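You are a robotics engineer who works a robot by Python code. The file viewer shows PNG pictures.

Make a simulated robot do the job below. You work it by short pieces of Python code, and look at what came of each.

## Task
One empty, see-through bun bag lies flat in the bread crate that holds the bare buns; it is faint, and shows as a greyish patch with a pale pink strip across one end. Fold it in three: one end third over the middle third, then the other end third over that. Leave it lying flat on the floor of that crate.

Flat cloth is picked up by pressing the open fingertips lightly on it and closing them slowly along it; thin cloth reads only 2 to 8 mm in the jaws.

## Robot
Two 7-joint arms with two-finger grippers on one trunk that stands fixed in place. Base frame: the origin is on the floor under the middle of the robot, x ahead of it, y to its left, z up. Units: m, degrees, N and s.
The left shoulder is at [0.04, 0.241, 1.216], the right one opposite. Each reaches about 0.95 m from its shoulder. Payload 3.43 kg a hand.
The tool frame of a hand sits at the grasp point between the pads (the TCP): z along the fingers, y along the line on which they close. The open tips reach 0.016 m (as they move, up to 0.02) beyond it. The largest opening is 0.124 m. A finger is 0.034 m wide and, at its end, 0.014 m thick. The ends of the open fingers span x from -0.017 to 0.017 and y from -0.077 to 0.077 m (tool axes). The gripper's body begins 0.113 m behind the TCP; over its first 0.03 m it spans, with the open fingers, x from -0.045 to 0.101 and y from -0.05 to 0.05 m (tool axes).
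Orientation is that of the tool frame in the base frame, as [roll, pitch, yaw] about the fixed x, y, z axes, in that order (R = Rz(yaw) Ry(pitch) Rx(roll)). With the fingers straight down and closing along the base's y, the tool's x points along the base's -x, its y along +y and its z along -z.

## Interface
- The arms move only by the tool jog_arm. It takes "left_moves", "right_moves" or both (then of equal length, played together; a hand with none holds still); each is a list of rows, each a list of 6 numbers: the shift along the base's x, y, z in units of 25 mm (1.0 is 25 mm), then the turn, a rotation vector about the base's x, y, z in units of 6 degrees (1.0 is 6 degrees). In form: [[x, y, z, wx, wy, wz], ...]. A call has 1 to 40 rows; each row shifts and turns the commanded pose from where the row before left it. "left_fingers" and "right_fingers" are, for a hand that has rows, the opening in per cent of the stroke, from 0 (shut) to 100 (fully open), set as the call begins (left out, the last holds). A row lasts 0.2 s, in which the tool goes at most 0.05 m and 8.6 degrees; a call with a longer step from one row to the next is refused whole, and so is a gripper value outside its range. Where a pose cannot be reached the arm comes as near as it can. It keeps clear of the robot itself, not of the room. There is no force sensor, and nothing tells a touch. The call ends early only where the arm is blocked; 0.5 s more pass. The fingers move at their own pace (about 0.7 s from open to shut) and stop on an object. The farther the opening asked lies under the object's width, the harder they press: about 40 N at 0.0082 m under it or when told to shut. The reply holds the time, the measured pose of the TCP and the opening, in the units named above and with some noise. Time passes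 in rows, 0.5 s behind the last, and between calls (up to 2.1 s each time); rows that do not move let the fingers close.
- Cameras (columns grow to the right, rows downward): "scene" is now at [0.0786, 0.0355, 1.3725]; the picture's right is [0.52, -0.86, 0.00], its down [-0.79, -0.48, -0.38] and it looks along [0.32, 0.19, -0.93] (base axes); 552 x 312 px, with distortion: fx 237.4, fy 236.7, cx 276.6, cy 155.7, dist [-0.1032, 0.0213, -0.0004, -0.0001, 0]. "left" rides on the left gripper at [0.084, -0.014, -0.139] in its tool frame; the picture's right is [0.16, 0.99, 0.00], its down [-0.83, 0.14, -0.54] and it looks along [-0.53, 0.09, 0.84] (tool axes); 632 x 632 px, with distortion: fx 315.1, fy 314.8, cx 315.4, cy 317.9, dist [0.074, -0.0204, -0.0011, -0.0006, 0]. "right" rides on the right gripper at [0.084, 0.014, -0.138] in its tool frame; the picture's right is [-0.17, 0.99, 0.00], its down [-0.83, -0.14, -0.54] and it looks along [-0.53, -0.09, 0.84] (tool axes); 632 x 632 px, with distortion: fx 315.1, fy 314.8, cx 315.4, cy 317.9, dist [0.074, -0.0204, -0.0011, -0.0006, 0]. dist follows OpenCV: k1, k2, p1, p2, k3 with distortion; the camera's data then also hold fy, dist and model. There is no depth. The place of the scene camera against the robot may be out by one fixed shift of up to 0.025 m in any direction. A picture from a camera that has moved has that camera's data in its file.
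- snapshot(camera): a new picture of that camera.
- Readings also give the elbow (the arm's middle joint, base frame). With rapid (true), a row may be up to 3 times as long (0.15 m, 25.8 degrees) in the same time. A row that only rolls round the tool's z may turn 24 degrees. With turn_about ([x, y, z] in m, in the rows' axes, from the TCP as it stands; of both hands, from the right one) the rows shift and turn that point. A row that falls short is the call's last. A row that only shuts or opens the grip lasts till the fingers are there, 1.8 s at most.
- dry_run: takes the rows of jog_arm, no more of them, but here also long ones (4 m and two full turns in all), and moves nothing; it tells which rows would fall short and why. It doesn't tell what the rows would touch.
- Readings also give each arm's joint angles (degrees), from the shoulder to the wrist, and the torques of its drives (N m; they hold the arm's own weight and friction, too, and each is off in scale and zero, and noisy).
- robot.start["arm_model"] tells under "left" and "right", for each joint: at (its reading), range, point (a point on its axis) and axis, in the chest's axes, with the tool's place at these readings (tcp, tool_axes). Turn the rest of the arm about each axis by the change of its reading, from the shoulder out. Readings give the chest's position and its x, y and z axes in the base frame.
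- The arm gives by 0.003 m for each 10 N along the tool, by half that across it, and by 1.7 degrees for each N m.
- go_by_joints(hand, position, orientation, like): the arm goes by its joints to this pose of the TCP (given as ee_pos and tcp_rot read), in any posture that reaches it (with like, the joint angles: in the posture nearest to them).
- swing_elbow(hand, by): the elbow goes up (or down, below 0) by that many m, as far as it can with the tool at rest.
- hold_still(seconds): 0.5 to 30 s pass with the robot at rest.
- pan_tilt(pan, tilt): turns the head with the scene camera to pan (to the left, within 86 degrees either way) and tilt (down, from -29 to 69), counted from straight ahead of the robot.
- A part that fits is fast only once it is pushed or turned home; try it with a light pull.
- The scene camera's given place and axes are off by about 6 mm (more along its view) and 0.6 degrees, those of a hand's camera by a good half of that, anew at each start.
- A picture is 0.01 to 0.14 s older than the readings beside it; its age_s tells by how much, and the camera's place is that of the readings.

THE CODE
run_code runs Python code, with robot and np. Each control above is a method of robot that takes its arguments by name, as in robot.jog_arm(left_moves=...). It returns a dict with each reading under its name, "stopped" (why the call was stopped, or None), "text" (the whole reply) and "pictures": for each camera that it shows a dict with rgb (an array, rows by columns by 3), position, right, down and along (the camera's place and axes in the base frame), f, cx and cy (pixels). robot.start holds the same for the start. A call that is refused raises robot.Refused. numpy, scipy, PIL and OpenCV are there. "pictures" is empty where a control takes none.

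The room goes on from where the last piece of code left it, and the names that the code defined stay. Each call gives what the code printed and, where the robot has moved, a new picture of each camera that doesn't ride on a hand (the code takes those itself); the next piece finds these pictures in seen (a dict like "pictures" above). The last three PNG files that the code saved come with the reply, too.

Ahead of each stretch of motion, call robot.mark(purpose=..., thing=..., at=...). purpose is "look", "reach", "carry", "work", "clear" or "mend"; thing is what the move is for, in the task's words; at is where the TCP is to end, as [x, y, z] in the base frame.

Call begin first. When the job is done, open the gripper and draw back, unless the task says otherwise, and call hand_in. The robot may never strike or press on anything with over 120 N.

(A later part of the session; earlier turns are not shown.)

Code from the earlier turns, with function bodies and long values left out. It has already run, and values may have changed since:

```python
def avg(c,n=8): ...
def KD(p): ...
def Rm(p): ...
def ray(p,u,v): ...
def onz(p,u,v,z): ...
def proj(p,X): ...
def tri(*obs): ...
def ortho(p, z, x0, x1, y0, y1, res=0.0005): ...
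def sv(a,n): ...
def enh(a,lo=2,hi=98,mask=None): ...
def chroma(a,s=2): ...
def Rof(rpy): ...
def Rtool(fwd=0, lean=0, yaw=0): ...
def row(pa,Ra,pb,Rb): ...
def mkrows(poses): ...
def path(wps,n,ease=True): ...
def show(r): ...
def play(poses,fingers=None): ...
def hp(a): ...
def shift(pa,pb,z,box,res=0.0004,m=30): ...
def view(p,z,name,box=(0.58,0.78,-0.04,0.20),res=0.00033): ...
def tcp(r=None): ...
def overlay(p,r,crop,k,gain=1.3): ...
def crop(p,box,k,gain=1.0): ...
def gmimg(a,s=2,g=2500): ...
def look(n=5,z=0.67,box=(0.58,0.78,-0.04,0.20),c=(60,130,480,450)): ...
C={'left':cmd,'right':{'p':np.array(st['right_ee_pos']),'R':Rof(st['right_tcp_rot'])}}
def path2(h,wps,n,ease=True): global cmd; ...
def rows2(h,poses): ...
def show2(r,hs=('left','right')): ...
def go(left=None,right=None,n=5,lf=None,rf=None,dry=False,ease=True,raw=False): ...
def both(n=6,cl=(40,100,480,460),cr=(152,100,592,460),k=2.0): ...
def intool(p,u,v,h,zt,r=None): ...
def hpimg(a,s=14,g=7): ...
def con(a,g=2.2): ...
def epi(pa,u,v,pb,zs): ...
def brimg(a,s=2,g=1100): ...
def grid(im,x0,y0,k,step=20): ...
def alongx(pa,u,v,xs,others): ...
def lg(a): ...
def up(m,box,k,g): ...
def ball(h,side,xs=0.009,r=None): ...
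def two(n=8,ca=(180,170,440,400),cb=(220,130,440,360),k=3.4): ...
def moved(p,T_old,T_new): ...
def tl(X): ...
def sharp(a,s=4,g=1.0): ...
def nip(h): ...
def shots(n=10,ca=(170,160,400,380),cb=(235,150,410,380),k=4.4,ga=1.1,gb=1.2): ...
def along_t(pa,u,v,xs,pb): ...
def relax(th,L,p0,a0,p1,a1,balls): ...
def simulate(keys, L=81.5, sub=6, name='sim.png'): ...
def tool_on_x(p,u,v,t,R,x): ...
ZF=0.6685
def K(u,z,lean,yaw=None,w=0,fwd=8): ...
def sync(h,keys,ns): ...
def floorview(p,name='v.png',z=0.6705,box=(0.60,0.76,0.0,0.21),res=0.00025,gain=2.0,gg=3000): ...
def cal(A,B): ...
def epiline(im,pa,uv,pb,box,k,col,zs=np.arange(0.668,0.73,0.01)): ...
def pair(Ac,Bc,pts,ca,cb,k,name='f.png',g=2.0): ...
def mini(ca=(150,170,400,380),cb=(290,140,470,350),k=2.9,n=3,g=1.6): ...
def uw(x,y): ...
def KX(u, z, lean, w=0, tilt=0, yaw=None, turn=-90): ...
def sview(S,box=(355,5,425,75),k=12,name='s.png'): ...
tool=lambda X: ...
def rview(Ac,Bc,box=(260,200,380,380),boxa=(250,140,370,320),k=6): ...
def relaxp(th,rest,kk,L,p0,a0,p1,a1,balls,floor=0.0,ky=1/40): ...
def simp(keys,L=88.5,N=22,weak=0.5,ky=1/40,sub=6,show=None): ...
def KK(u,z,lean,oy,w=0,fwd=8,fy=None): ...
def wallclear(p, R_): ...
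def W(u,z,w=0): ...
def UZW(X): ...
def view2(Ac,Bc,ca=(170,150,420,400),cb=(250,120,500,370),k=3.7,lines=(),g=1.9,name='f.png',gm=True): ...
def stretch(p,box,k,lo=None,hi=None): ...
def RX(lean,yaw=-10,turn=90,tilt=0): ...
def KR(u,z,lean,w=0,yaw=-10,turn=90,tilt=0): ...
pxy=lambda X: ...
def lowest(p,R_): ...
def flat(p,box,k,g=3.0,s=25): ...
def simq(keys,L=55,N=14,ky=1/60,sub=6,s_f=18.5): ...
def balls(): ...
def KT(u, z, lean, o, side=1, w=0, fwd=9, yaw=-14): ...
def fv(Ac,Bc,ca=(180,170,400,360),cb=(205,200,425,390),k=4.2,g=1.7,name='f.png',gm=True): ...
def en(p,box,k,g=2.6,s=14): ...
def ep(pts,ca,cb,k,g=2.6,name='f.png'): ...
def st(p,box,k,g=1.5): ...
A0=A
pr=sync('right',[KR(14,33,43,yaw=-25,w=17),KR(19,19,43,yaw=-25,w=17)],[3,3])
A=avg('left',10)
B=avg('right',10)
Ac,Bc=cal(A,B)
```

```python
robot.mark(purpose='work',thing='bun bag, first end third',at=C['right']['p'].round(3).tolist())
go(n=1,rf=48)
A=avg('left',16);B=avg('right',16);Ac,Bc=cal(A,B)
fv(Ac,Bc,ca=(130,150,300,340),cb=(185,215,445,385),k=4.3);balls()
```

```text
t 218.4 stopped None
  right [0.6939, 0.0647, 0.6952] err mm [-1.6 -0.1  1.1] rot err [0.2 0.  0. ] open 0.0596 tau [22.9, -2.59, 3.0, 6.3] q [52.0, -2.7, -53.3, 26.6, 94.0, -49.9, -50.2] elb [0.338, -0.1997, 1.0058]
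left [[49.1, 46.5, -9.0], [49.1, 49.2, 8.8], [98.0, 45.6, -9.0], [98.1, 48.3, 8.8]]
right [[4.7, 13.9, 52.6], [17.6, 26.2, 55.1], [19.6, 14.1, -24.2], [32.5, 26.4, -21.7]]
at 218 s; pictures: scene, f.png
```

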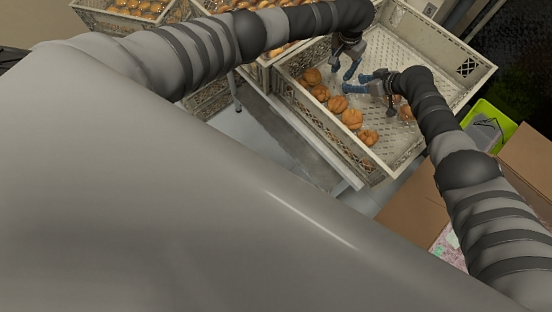

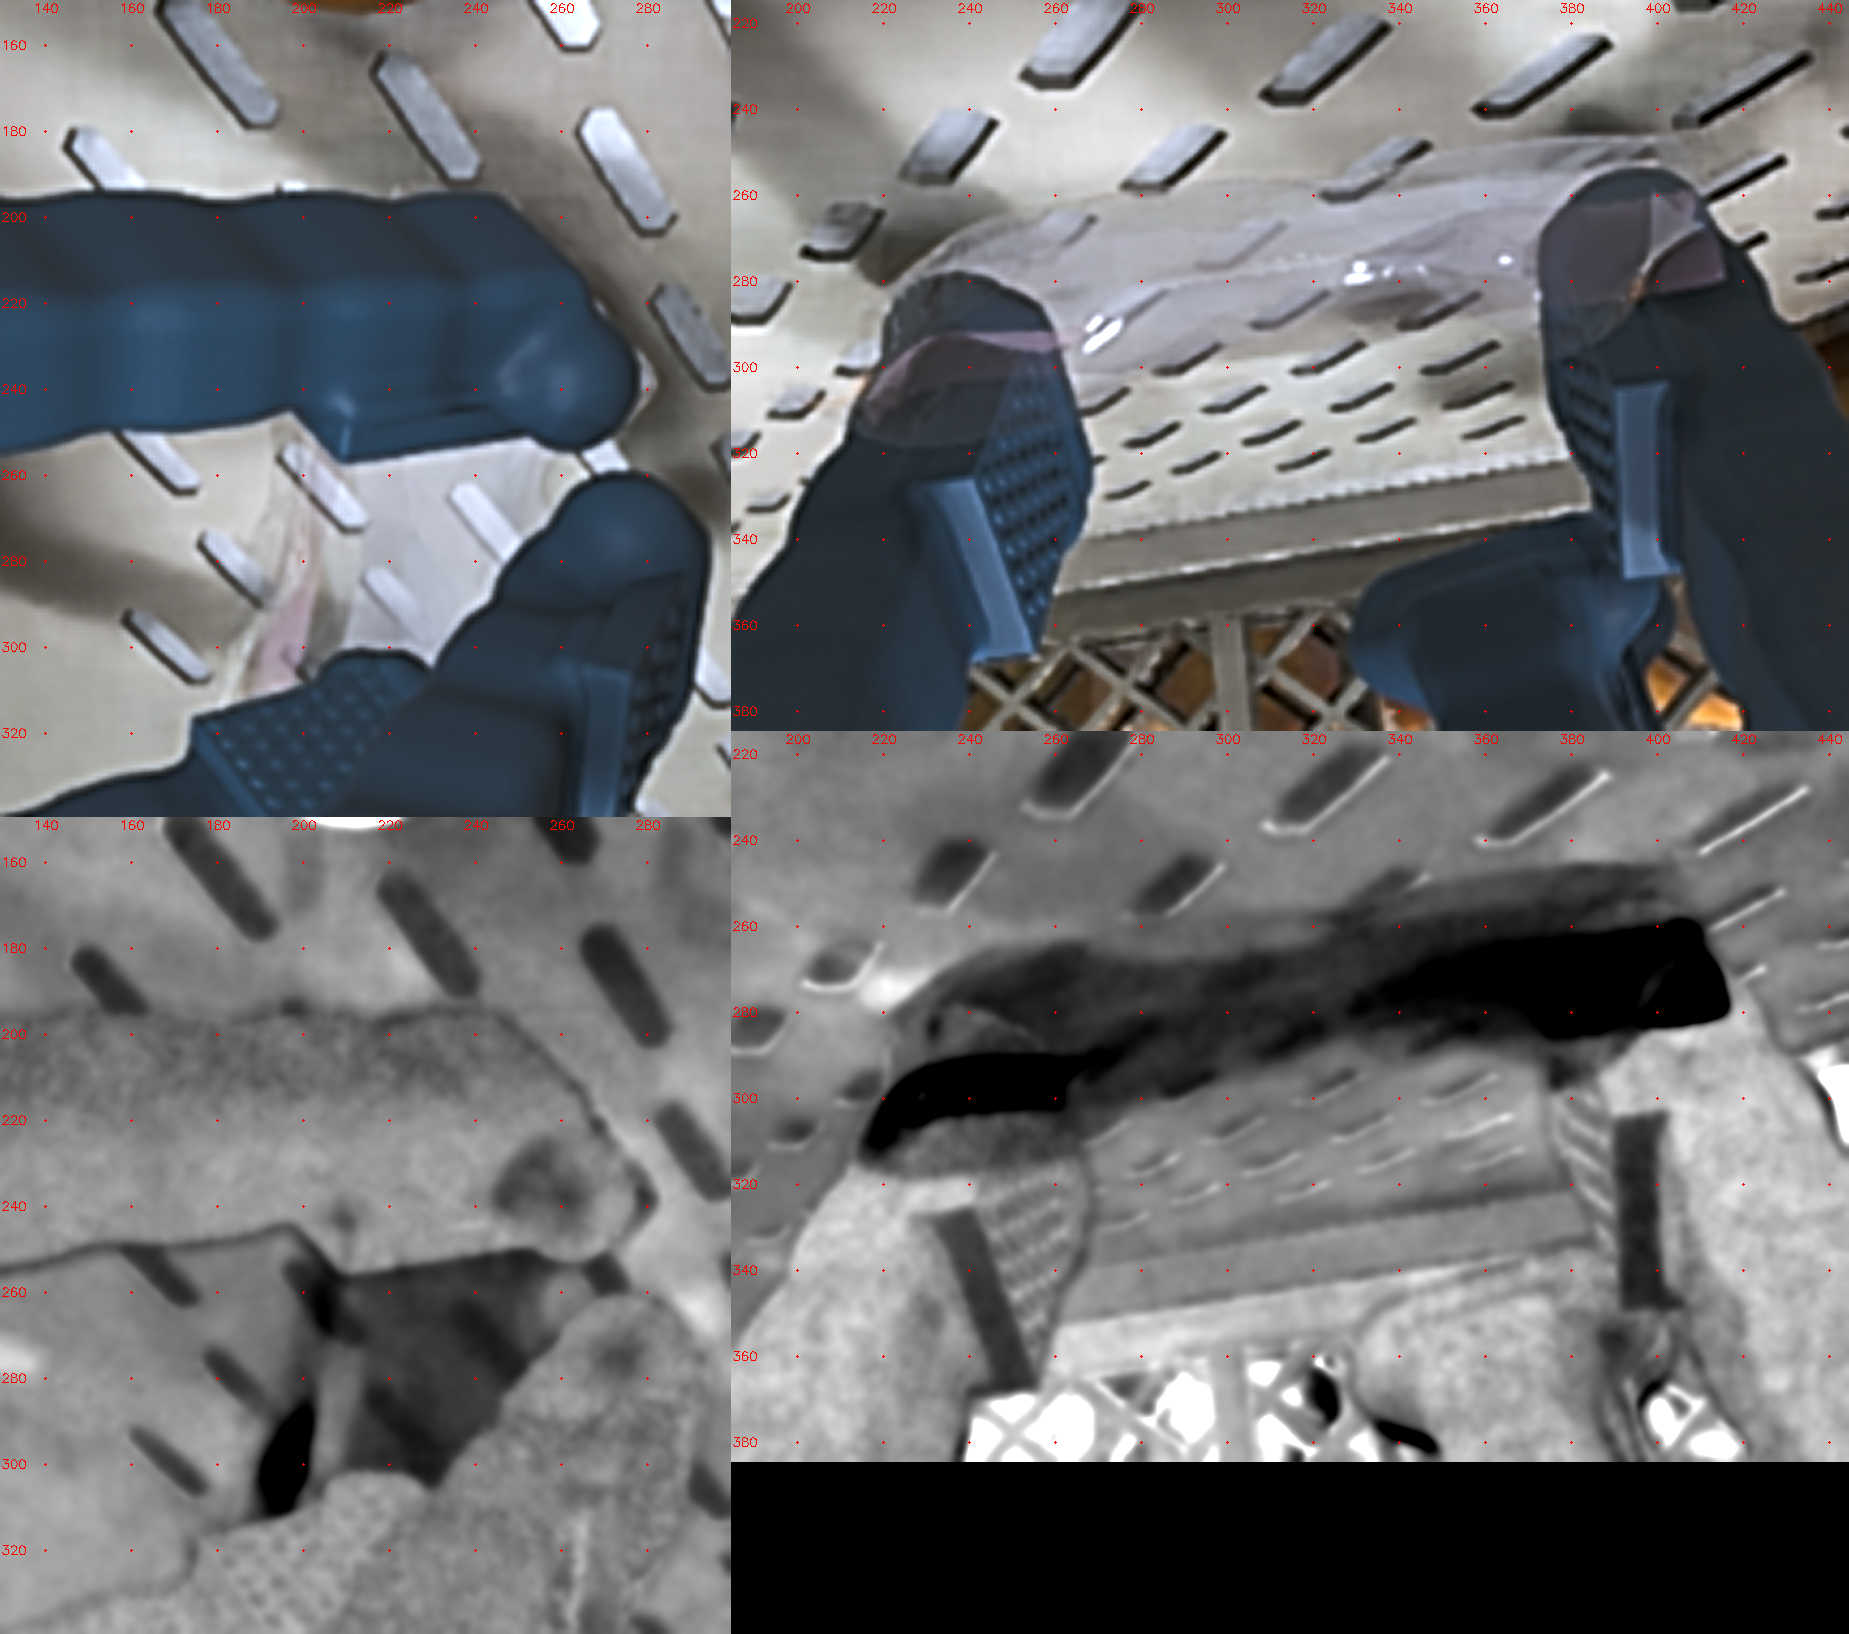

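```python
for n_,a_ in [('heel',(257,258)),('near heel',(283,238)),('edge c',(212,285)),('edge n',(214,262)),('strip',(198,292))]:
    print(n_,[UZW(onz(Ac,*a_,ZF+z/1000)).tolist() for z in(2,12,22)])
o=30.4
def KT2(u,z,lean,o,side=-1,w=0,fwd=13,yaw=-20): return KT(u,z,lean,o,side,w,fwd,yaw)
Lk=[KT2(28,30,2,o,w=15),KT2(25,7.5,2,o,w=15)]
Rk=[KR(19,13.5,43,yaw=-25,w=17)]*2
pl=sync('left',Lk,[4,4]);pr=sync('right',Rk,[3,5])
t=go(left=pl,right=pr,raw=True,dry=True);print([wallclear(*a_)[0] for a_ in pl])
```

```text
heel [[29.1, 2.0, 9.0], [30.8, 12.0, 2.6], [32.5, 22.0, -3.7]]
near heel [[44.4, 2.0, -8.3], [45.3, 12.0, -13.7], [46.1, 22.0, -19.1]]
edge c [[-1.0, 2.0, 36.8], [2.3, 12.0, 28.9], [5.7, 22.0, 21.0]]
edge n [[1.4, 2.0, 17.6], [4.7, 12.0, 10.8], [7.9, 22.0, 4.0]]
strip [[-11.2, 2.0, 45.1], [-7.2, 12.0, 36.7], [-3.2, 22.0, 28.4]]
every row is in reach
[30, 36, 42, 45, 46, 47, 48, 48]
at 218 s; pictures: scene
```

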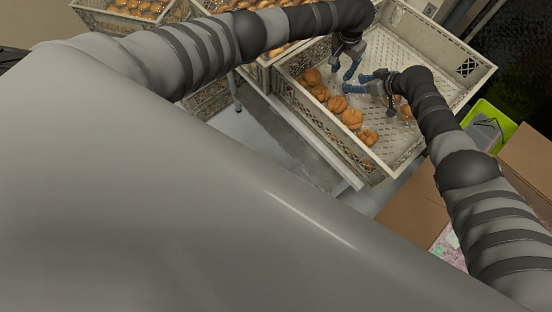

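```python
Lk=[KT2(28,30,3,o,w=16,fwd=12),KT2(25,6.5,4,o,w=16,fwd=12)]
pl=sync('left',Lk,[4,4]);pr=sync('right',Rk,[3,5])
t=go(left=pl,right=pr,raw=True,dry=True);assert 'every row is in reach' in t
robot.mark(purpose='work',thing='bun bag, first crease',at=pl[-1][0].round(3).tolist())
go(left=pl,right=pr,raw=True)
A=avg('left',16);B=avg('right',16);Ac,Bc=cal(A,B)
fv(Ac,Bc,ca=(190,190,370,380),cb=(185,215,445,385),k=4.2);balls()
```

```text
every row is in reach
t 220.4 stopped None
  left [0.7068, 0.0992, 0.6907] err mm [ 1.8 -0.2  5.2] rot err [-0.6  0.1 -0.3] open 0.0304 tau [21.76, 0.34, 4.7, 3.5] q [59.5, 2.3, -68.3, 31.3, 72.2, -73.5, 29.7] elb [0.363, 0.2262, 1.0391]
  right [0.6959, 0.0642, 0.6933] err mm [ 0.4 -0.6  4.7] rot err [ 0.3 -0.4 -0.1] open 0.0596 tau [19.05, -2.82, 1.61, 4.73] q [52.2, -3.6, -52.3, 24.3, 94.7, -49.3, -52.9] elb [0.3383, -0.195, 1.0069]
left [[26.2, 10.1, 9.0], [24.1, 13.8, 26.5], [74.8, 13.0, 14.3], [72.7, 16.8, 31.8]]
right [[4.6, 12.2, 54.7], [17.5, 24.6, 57.2], [19.7, 11.9, -22.0], [32.5, 24.3, -19.6]]
at 221 s; pictures: scene, f.png
```

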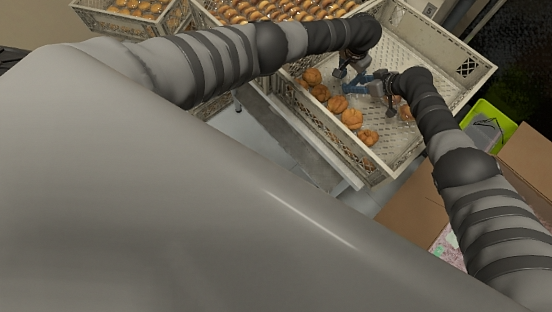

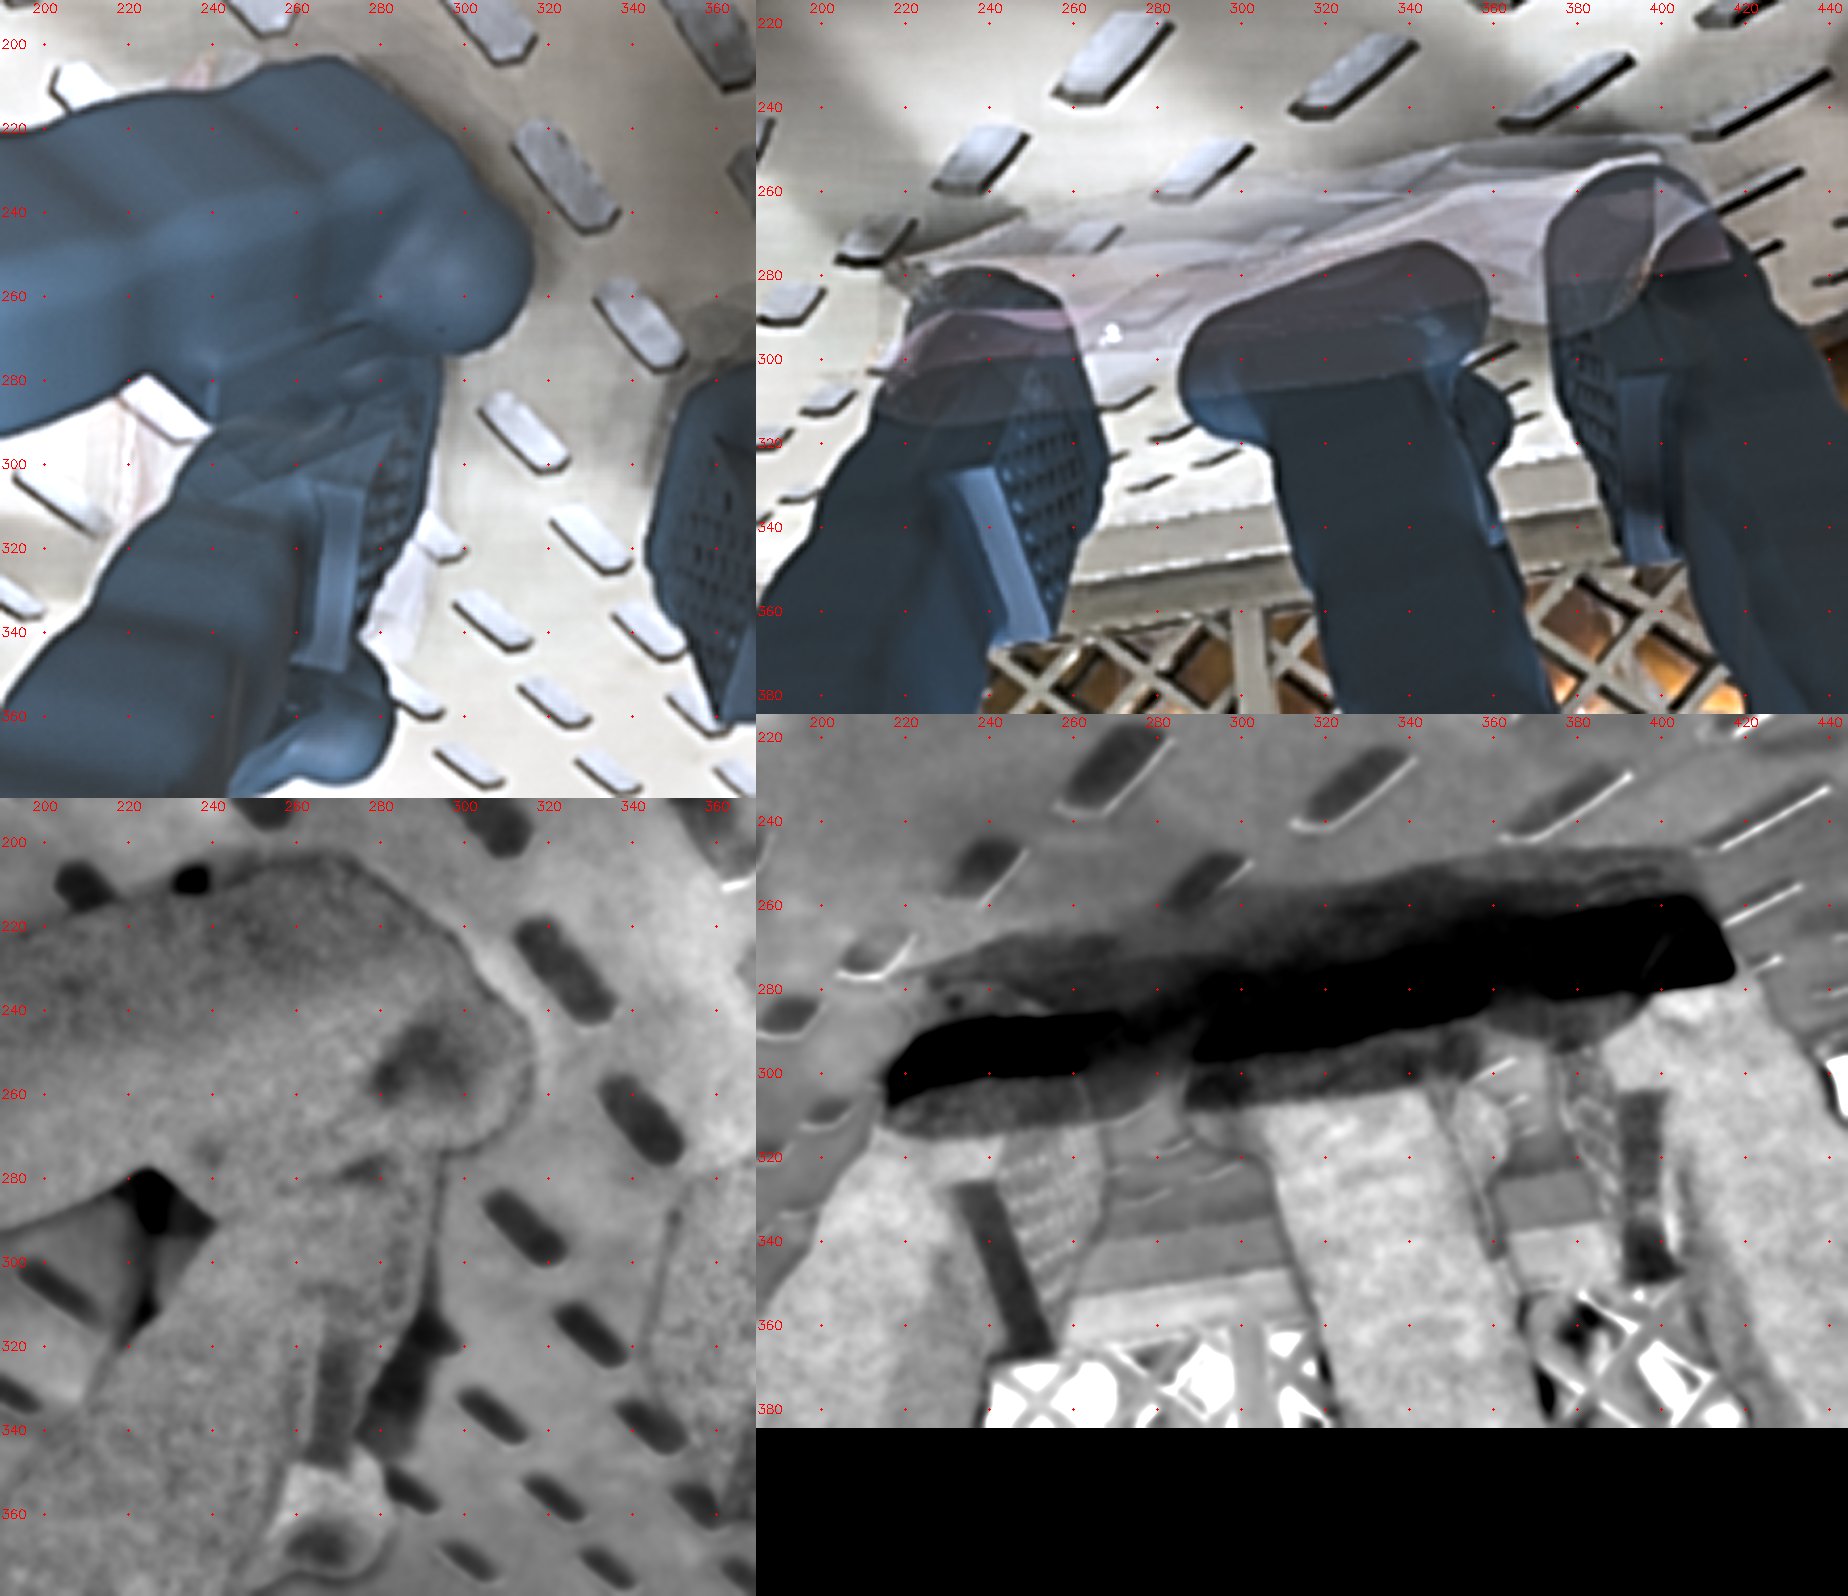

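```python
pr=sync('right',[KR(21,21,43,yaw=-25.5,w=17),KR(33,36,43,yaw=-29,w=17)],[2,3])
t=go(right=pr+[KR(37,13.5,43,yaw=-30,w=16)],raw=True,dry=True)
go(right=pr,raw=True)
A=avg('left',30);B=avg('right',30);Ac,Bc=cal(A,B)
fv(Ac,Bc,ca=(180,170,360,370),cb=(190,165,450,335),k=4.2);balls()
ep([],(180,180,340,360),(210,180,430,310),5,name='f0.png')
```

```text
every row is in reach
t 222.1 stopped None
  right [0.6976, 0.0787, 0.7115] err mm [-0.9  0.2  0.4] rot err [-0.1 -0.3 -0.2] open 0.0596 tau [22.96, -2.83, 4.16, 6.39] q [51.1, -0.2, -57.6, 36.2, 86.3, -46.6, -35.4] elb [0.3359, -0.2101, 0.9984]
left [[25.5, 10.5, 7.6], [23.4, 14.3, 25.1], [74.1, 13.3, 12.9], [72.0, 17.1, 30.4]]
right [[16.4, 30.5, 52.2], [29.1, 42.8, 55.6], [36.8, 30.1, -23.3], [49.5, 42.4, -19.9]]
at 222 s; pictures: scene, f.png, f0.png
```

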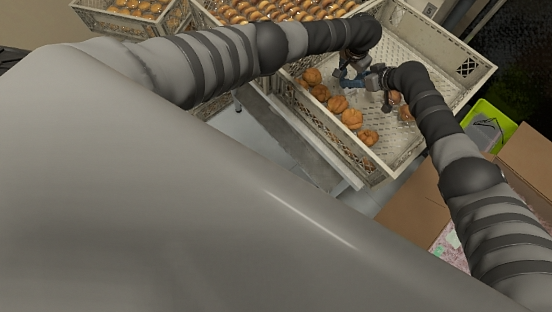

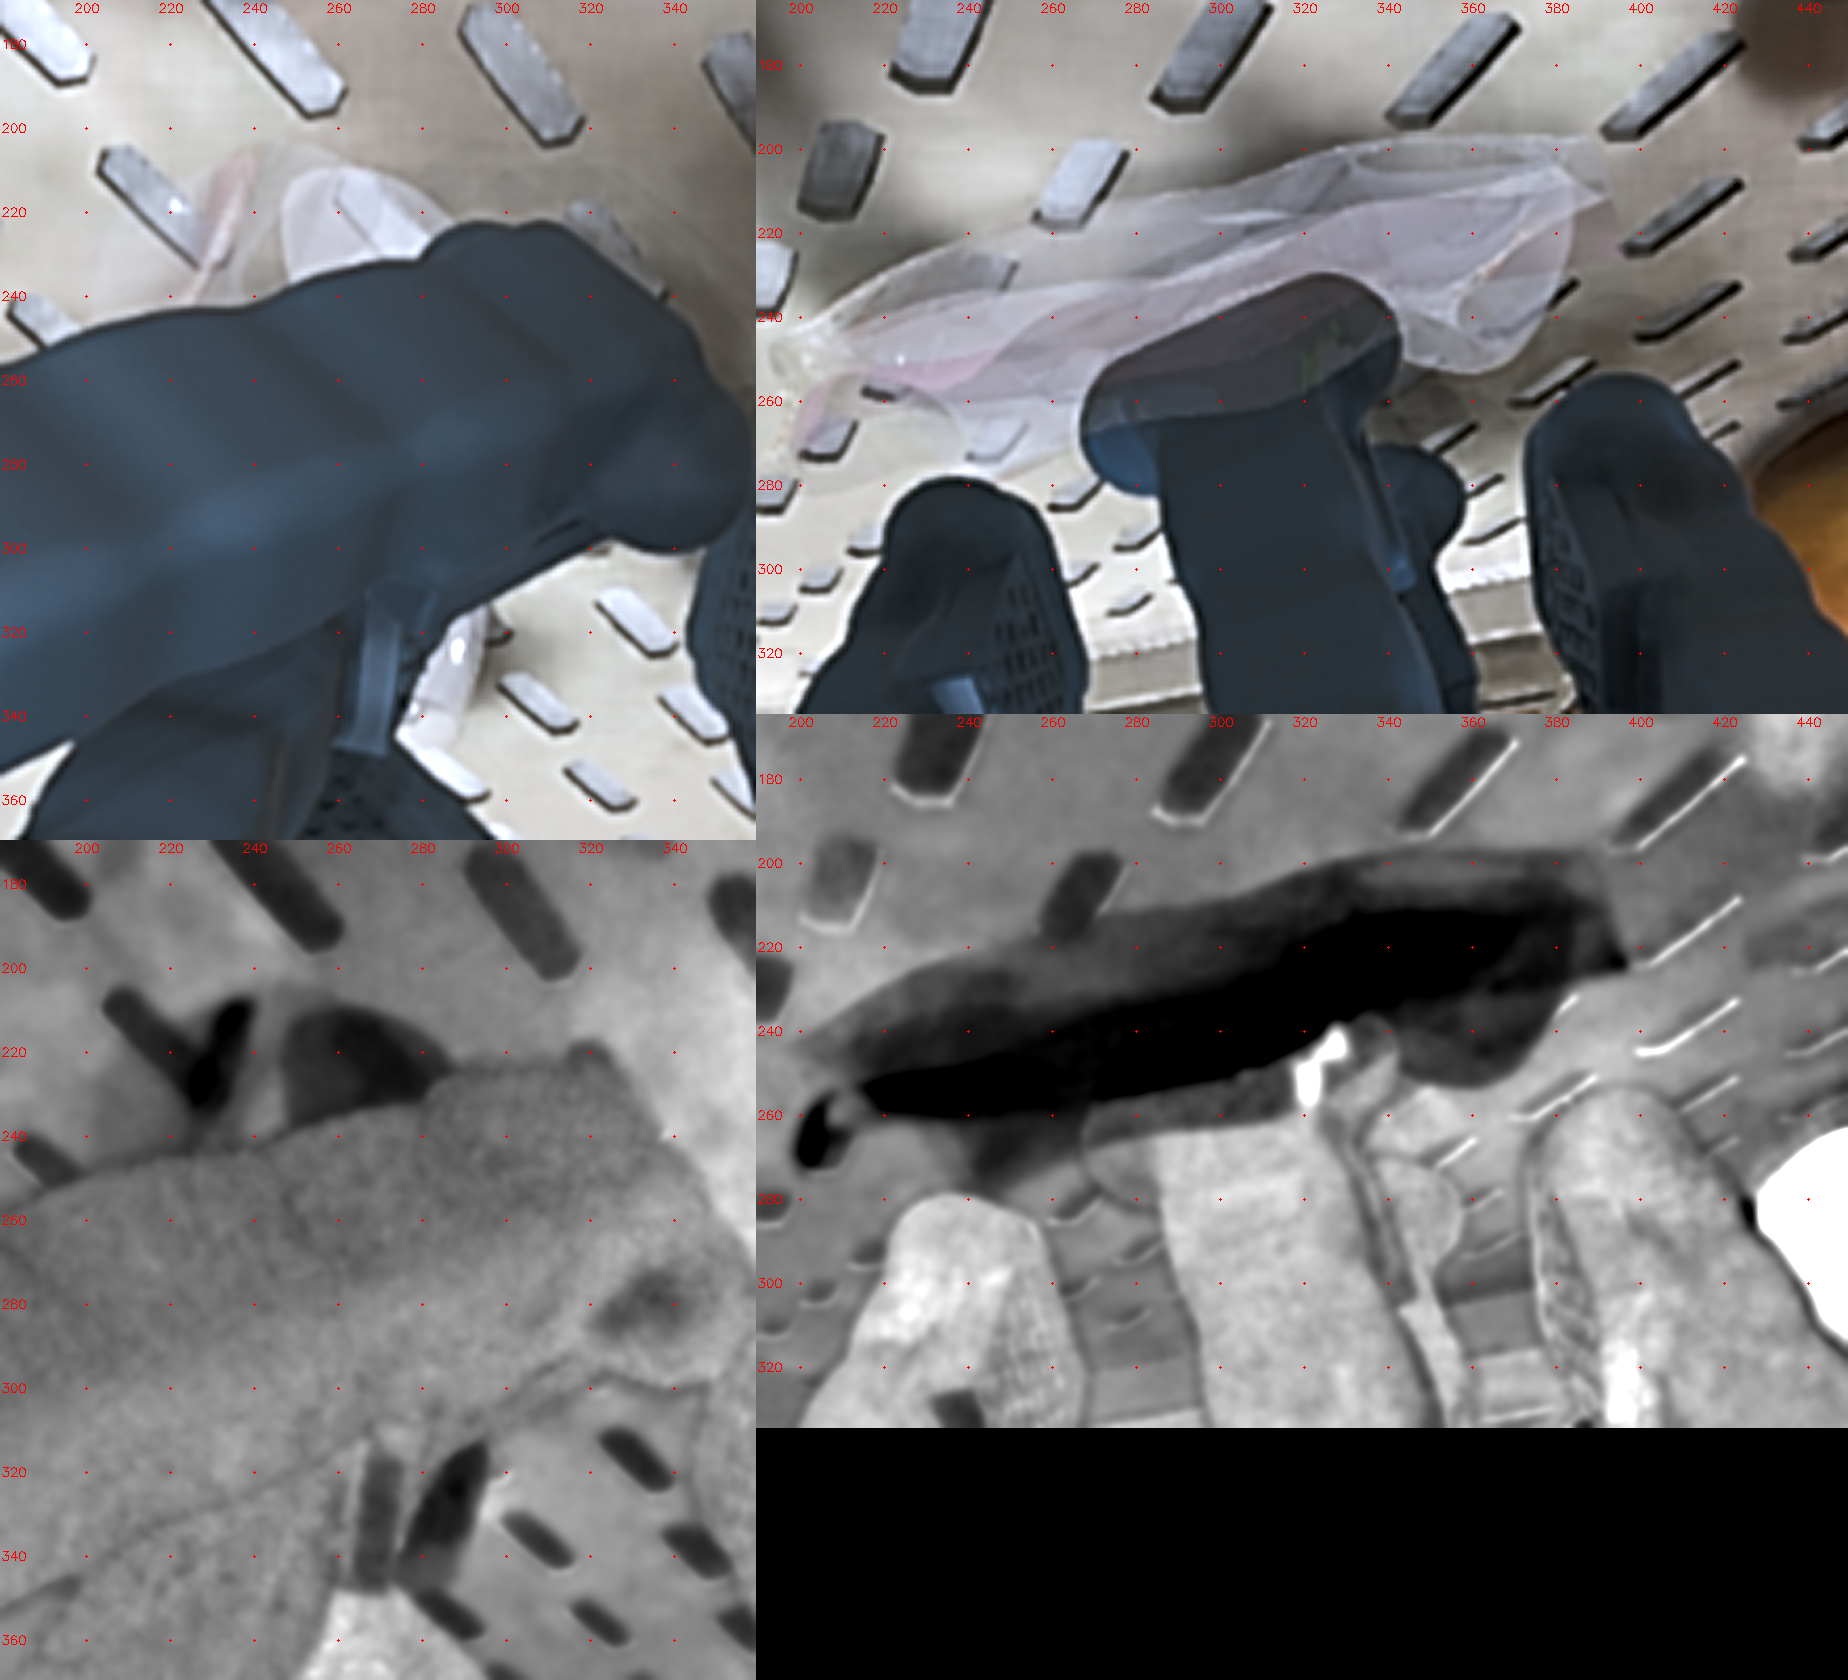

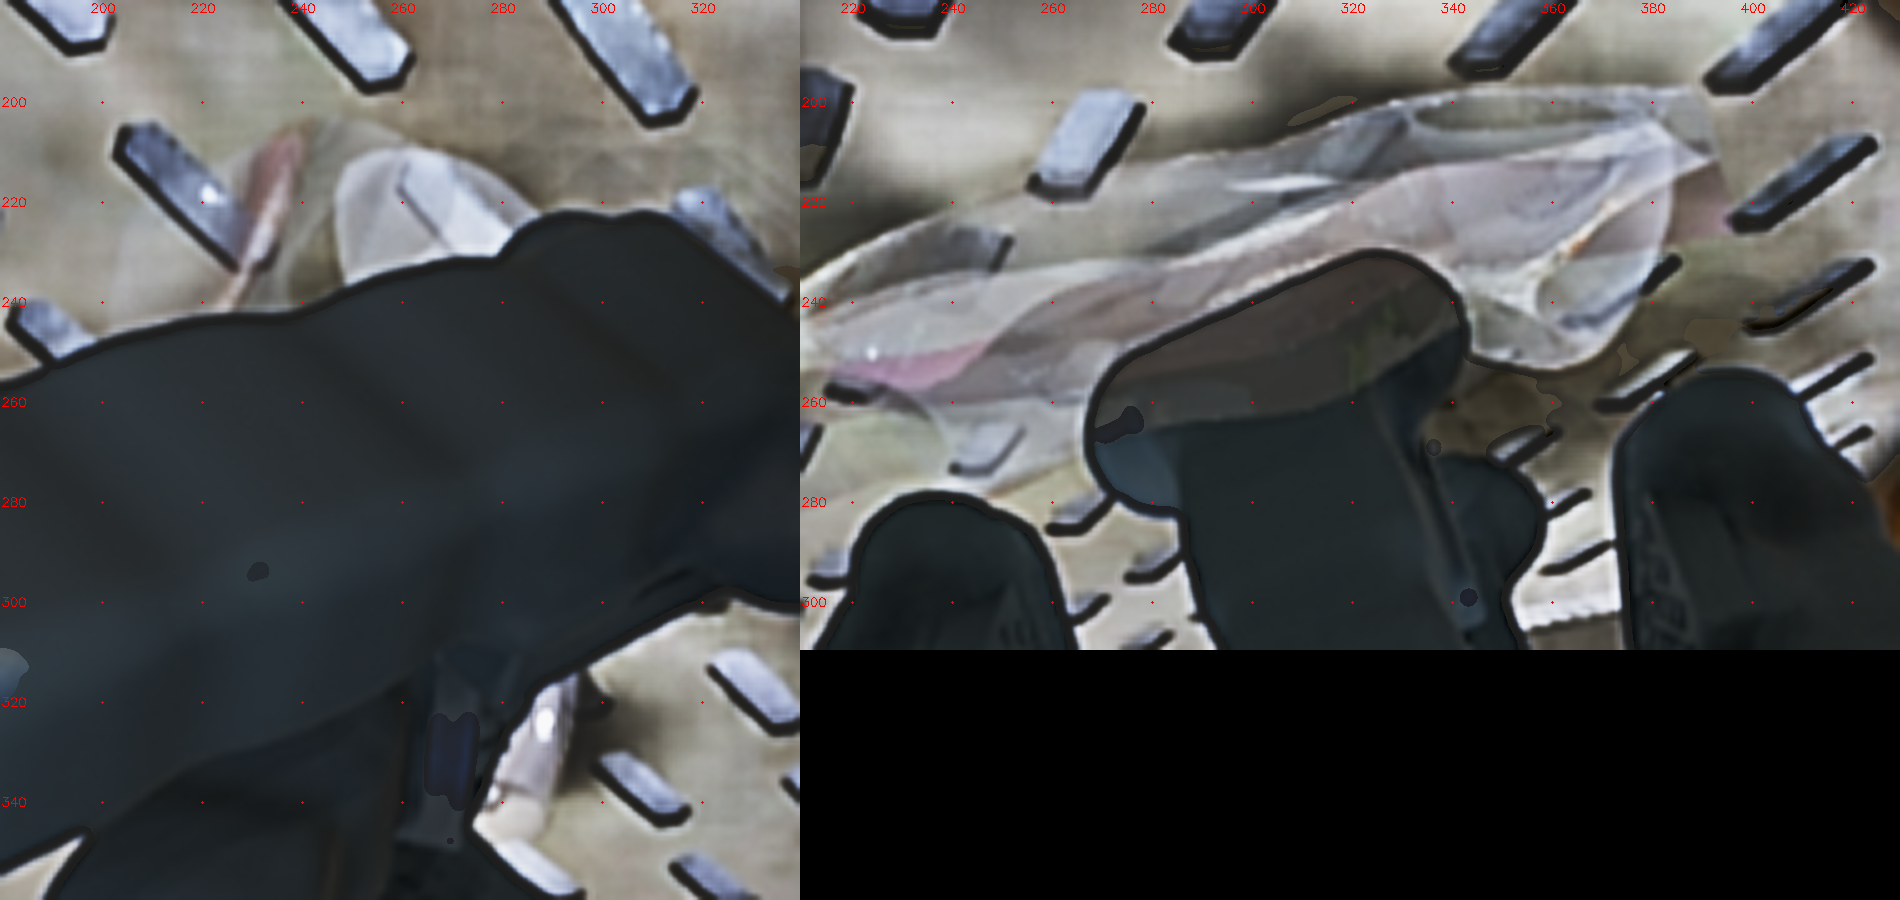

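```python
pr=sync('right',[KR(36,33,43,yaw=-30,w=17),KR(37,13.5,43,yaw=-30,w=16.5)],[3,4])
t=go(right=pr,raw=True,dry=True);assert 'every row is in reach' in t
robot.mark(purpose='work',thing='bun bag, first crease',at=pr[-1][0].round(3).tolist())
go(right=pr,raw=True,rf=39)
A=avg('left',12);B=avg('right',12);Ac,Bc=cal(A,B)
fv(Ac,Bc,ca=(180,170,360,370),cb=(190,195,450,345),k=4.2,gm=False);balls()
```

```text
every row is in reach
t 224.3 stopped None
  right [0.6969, 0.084, 0.6928] err mm [-2.   1.4  4.2] rot err [ 0.2 -0.4  0.1] open 0.0483 tau [19.46, -3.15, 1.87, 3.34] q [51.2, -4.2, -55.3, 27.8, 88.1, -43.8, -43.0] elb [0.3357, -0.1896, 1.0062]
left [[25.5, 10.5, 7.7], [23.4, 14.2, 25.1], [74.2, 13.4, 12.9], [72.0, 17.2, 30.4]]
right [[22.5, 11.7, 44.7], [35.1, 24.1, 48.2], [40.8, 11.4, -19.7], [53.4, 23.8, -16.1]]
at 225 s; pictures: scene, f.png
```

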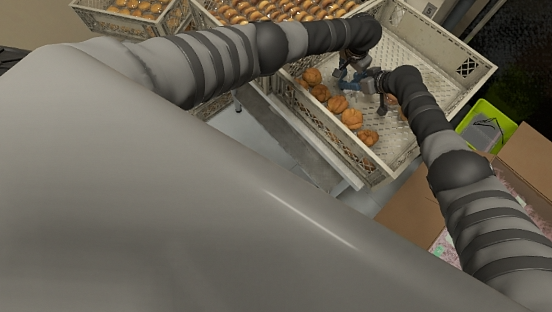

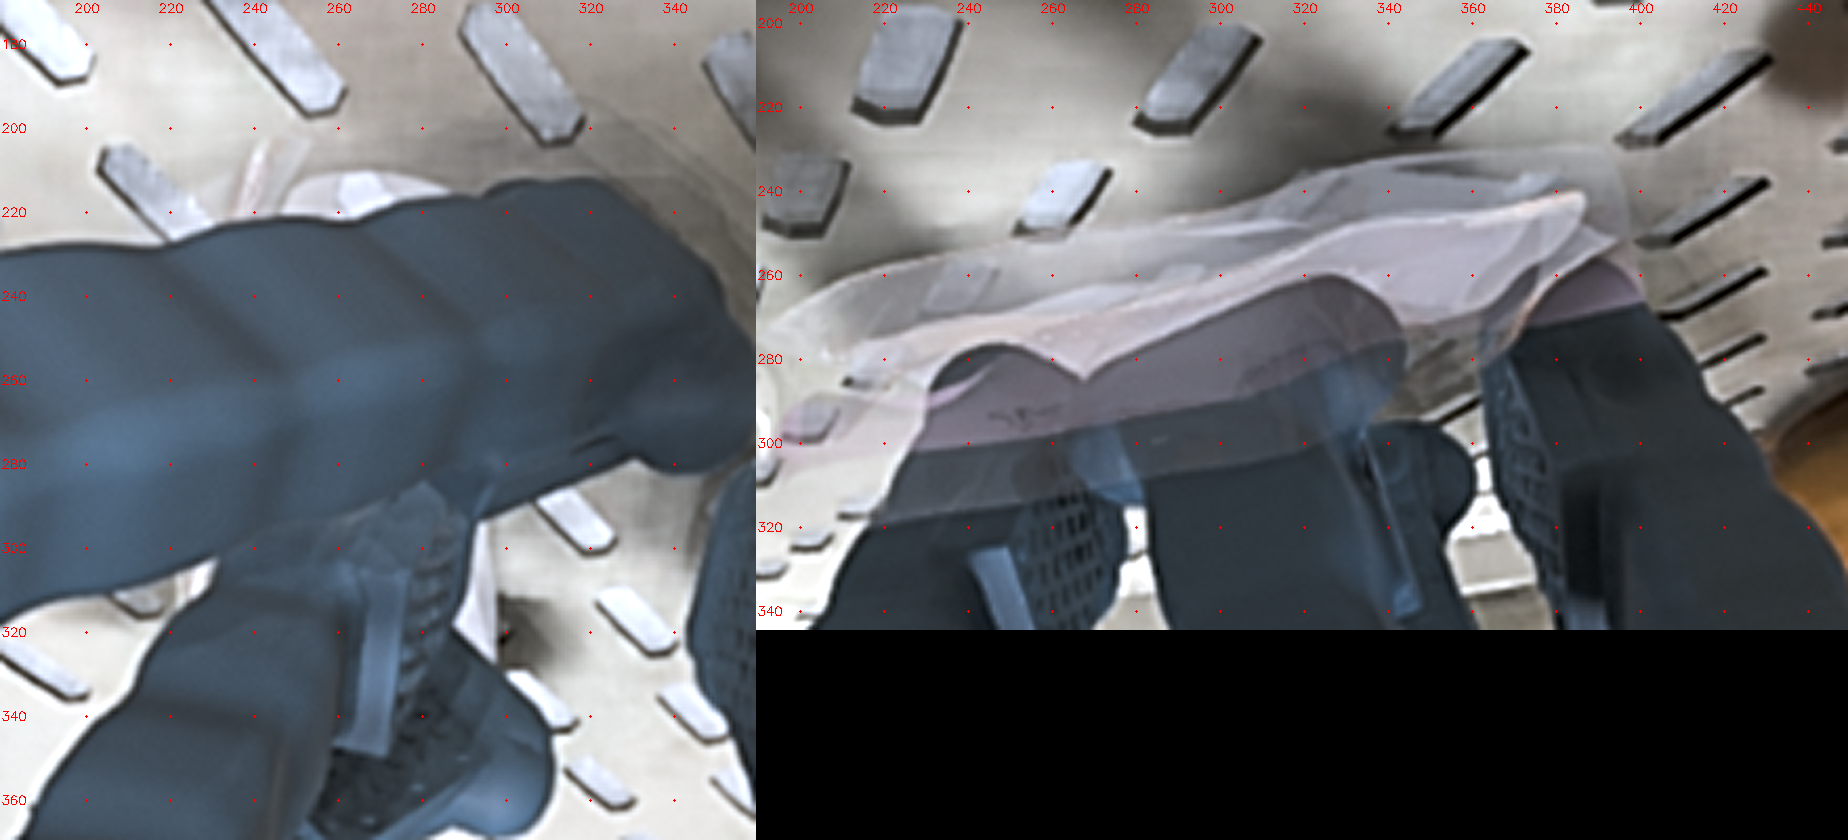

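```python
Rk=[KR(33,32,43,yaw=-29,w=16.5),KR(5,60,43,yaw=-27,w=13),KR(-36,54,43,yaw=-26,w=8)]
pr=sync('right',Rk,[3,3,4])
print([wallclear(*b_)[1] for b_ in pr+[KR(-40,19,43,yaw=-26,w=7)]],lowest(*KR(-40,19,43,yaw=-26,w=7)))
t=go(right=pr,raw=True,dry=True);assert 'every row is in reach' in t
robot.mark(purpose='reach',thing='pink end third of the bun bag',at=KR(-36,20,43,yaw=-26,w=8)[0].round(3).tolist())
go(right=pr,raw=True)
A=avg('left',30);B=avg('right',30);Ac,Bc=cal(A,B)
fv(Ac,Bc,ca=(170,180,350,370),cb=(205,200,425,340),k=4.6);balls()
```

```text
[82, 84, 87, 90, 91, 84, 74, 64, 54, 44, 26] [ 0.65  -0.148  0.708]
every row is in reach
t 227.2 stopped None
  right [0.6724, 0.0134, 0.73] err mm [-1.  -0.2  0.9] rot err [ 0.4 -0.1  0.1] open 0.0483 tau [21.94, -0.44, 6.68, 6.14] q [47.8, 14.0, -59.5, 56.4, 89.3, -52.4, -29.5] elb [0.318, -0.3027, 0.9826]
left [[25.4, 10.5, 7.8], [23.3, 14.3, 25.3], [74.1, 13.3, 13.0], [72.0, 17.1, 30.5]]
right [[-49.7, 48.7, 38.5], [-36.9, 61.1, 41.2], [-35.9, 48.8, -27.0], [-23.1, 61.2, -24.3]]
at 227 s; pictures: scene, f.png
```

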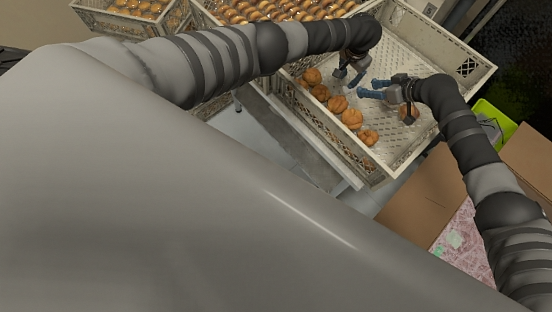

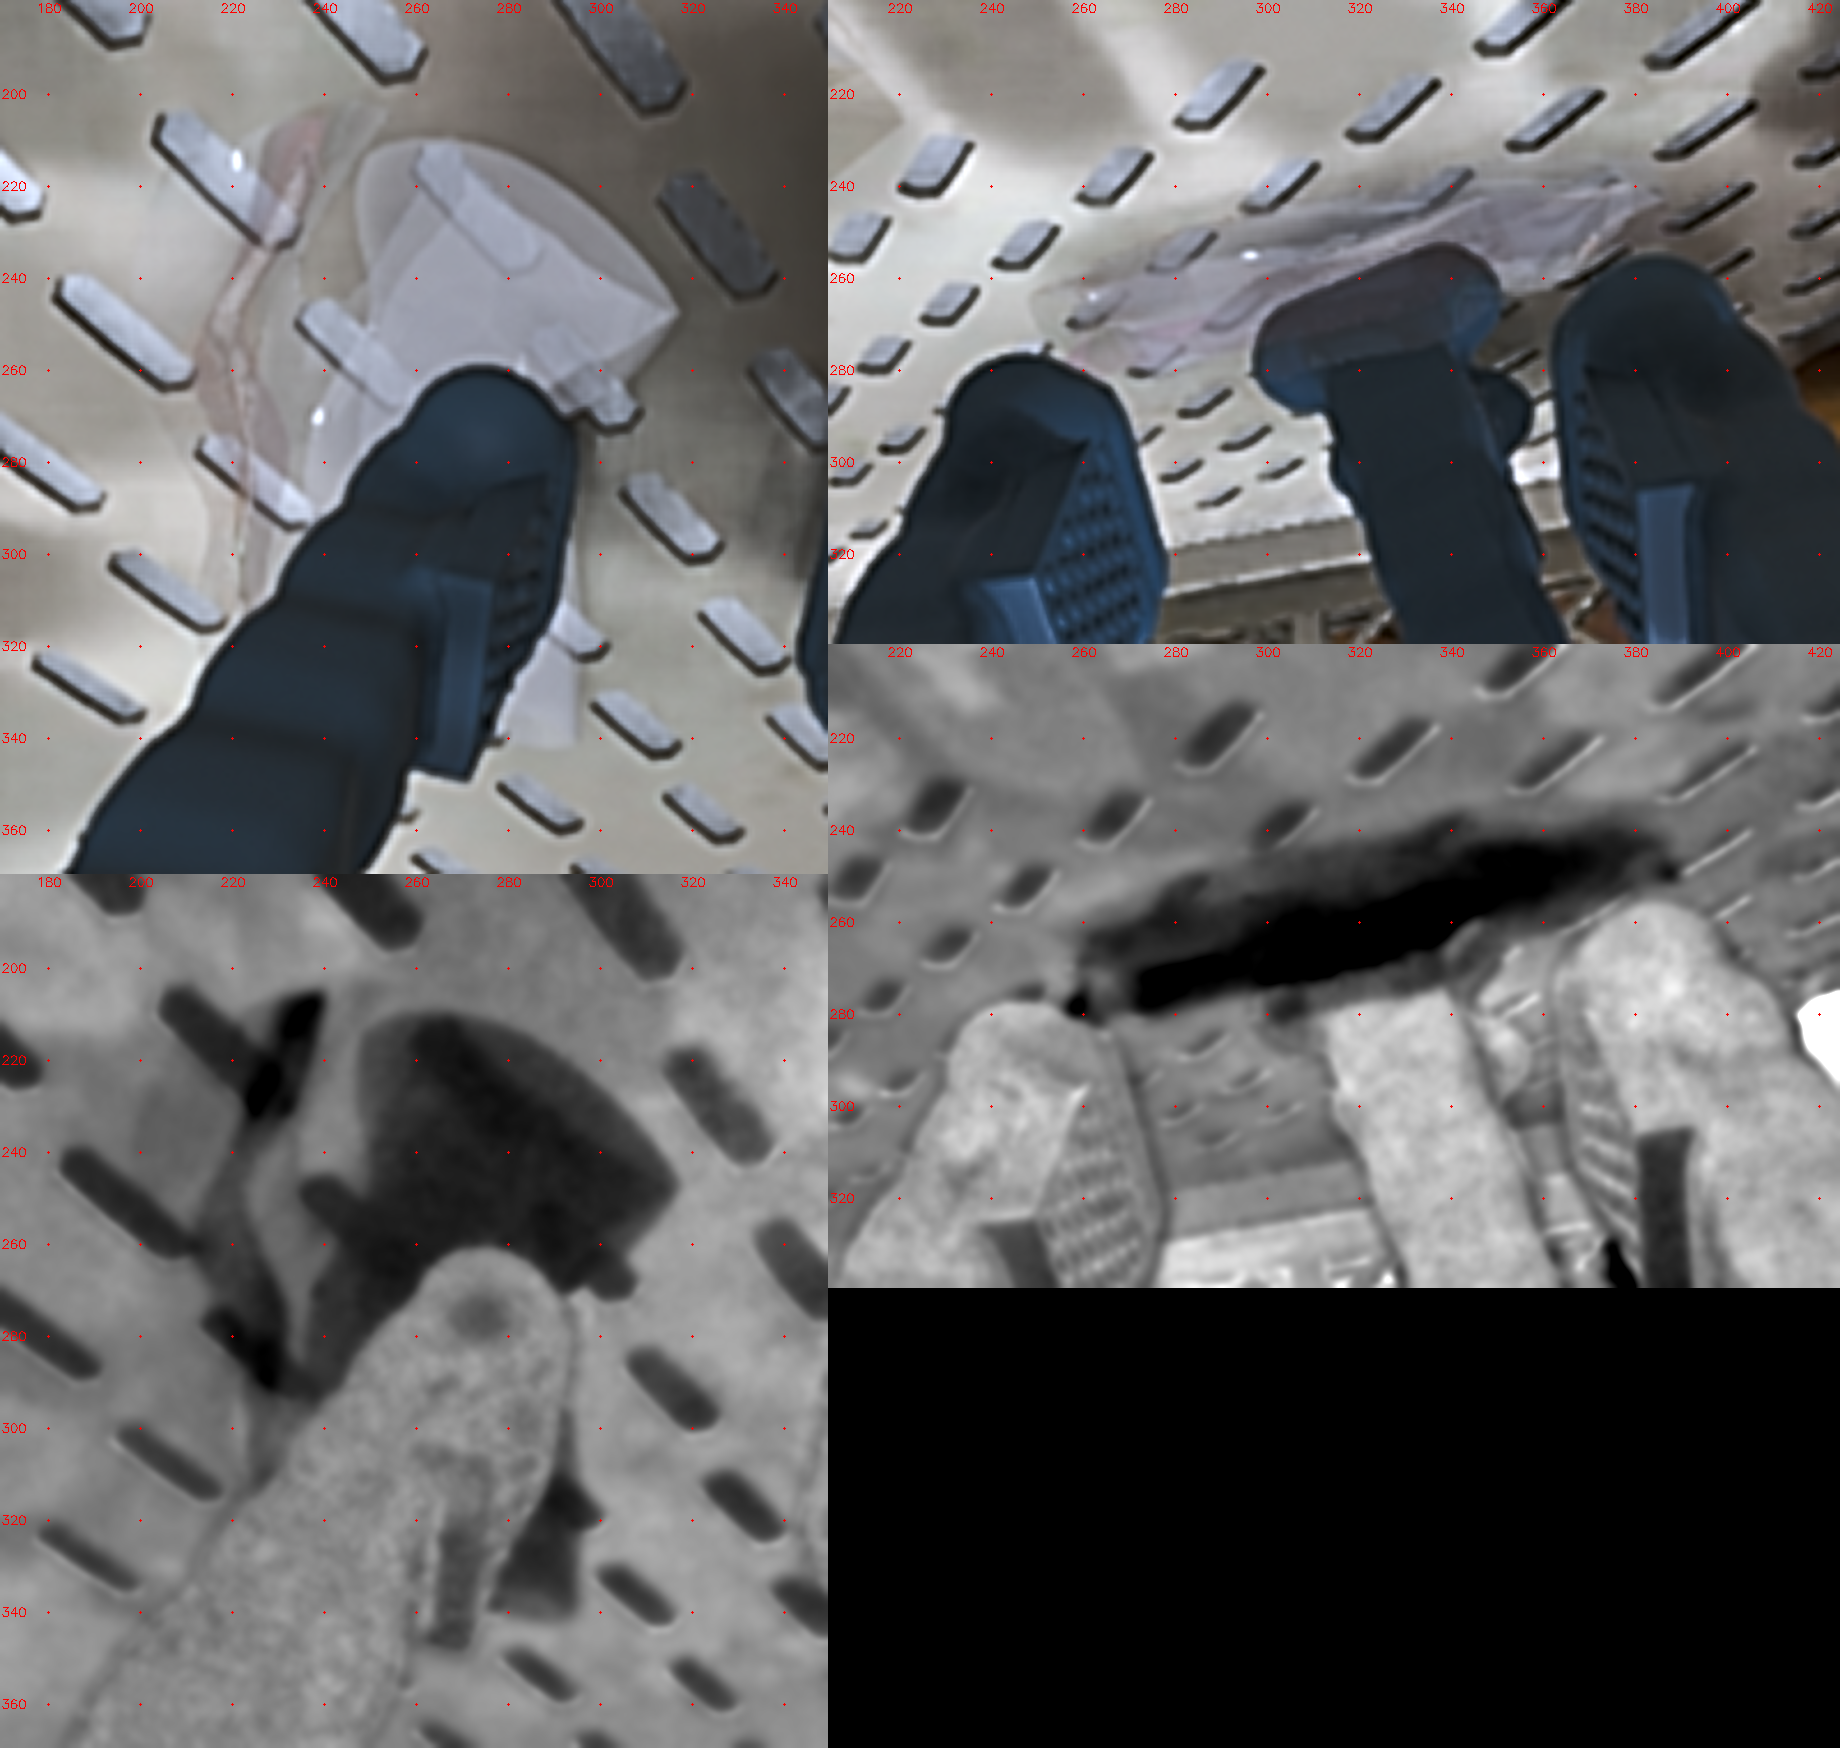

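```python
for n_,a_ in [('near heel',(317,248)),('heel',(294,270)),('heel c',(297,305)),('far heel',(295,342)),('plain corner',(250,214)),('plain edge',(248,245)),('plain edge2',(236,285)),('near side',(280,213)),('seam',(255,203)),('base',(236,235)),('lip',(255,235))]:
    print(n_,[UZW(onz(Ac,*a_,ZF+z/1000)).tolist() for z in(2,6)])
ep([(200,235),(198,262),(212,290),(214,315),(236,206),(222,205),(213,258)],(180,190,330,350),(235,220,405,310),5.8,g=2.2)
```

```text
near heel [[45.0, 2.0, -4.5], [44.9, 6.0, -7.1]]
heel [[33.4, 2.0, 9.6], [33.5, 6.0, 6.6]]
heel c [[35.0, 2.0, 35.1], [35.1, 6.0, 31.4]]
far heel [[33.8, 2.0, 69.0], [33.9, 6.0, 64.3]]
plain corner [[13.5, 2.0, -21.1], [14.2, 6.0, -23.2]]
plain edge [[10.7, 2.0, -4.7], [11.5, 6.0, -7.2]]
plain edge2 [[1.3, 2.0, 21.2], [2.4, 6.0, 17.9]]
near side [[27.2, 2.0, -22.3], [27.5, 6.0, -24.3]]
seam [[16.2, 2.0, -26.4], [16.9, 6.0, -28.3]]
base [[5.6, 2.0, -9.9], [6.6, 6.0, -12.3]]
lip [[14.7, 2.0, -10.4], [15.4, 6.0, -12.8]]
at 227 s; pictures: f.png
```

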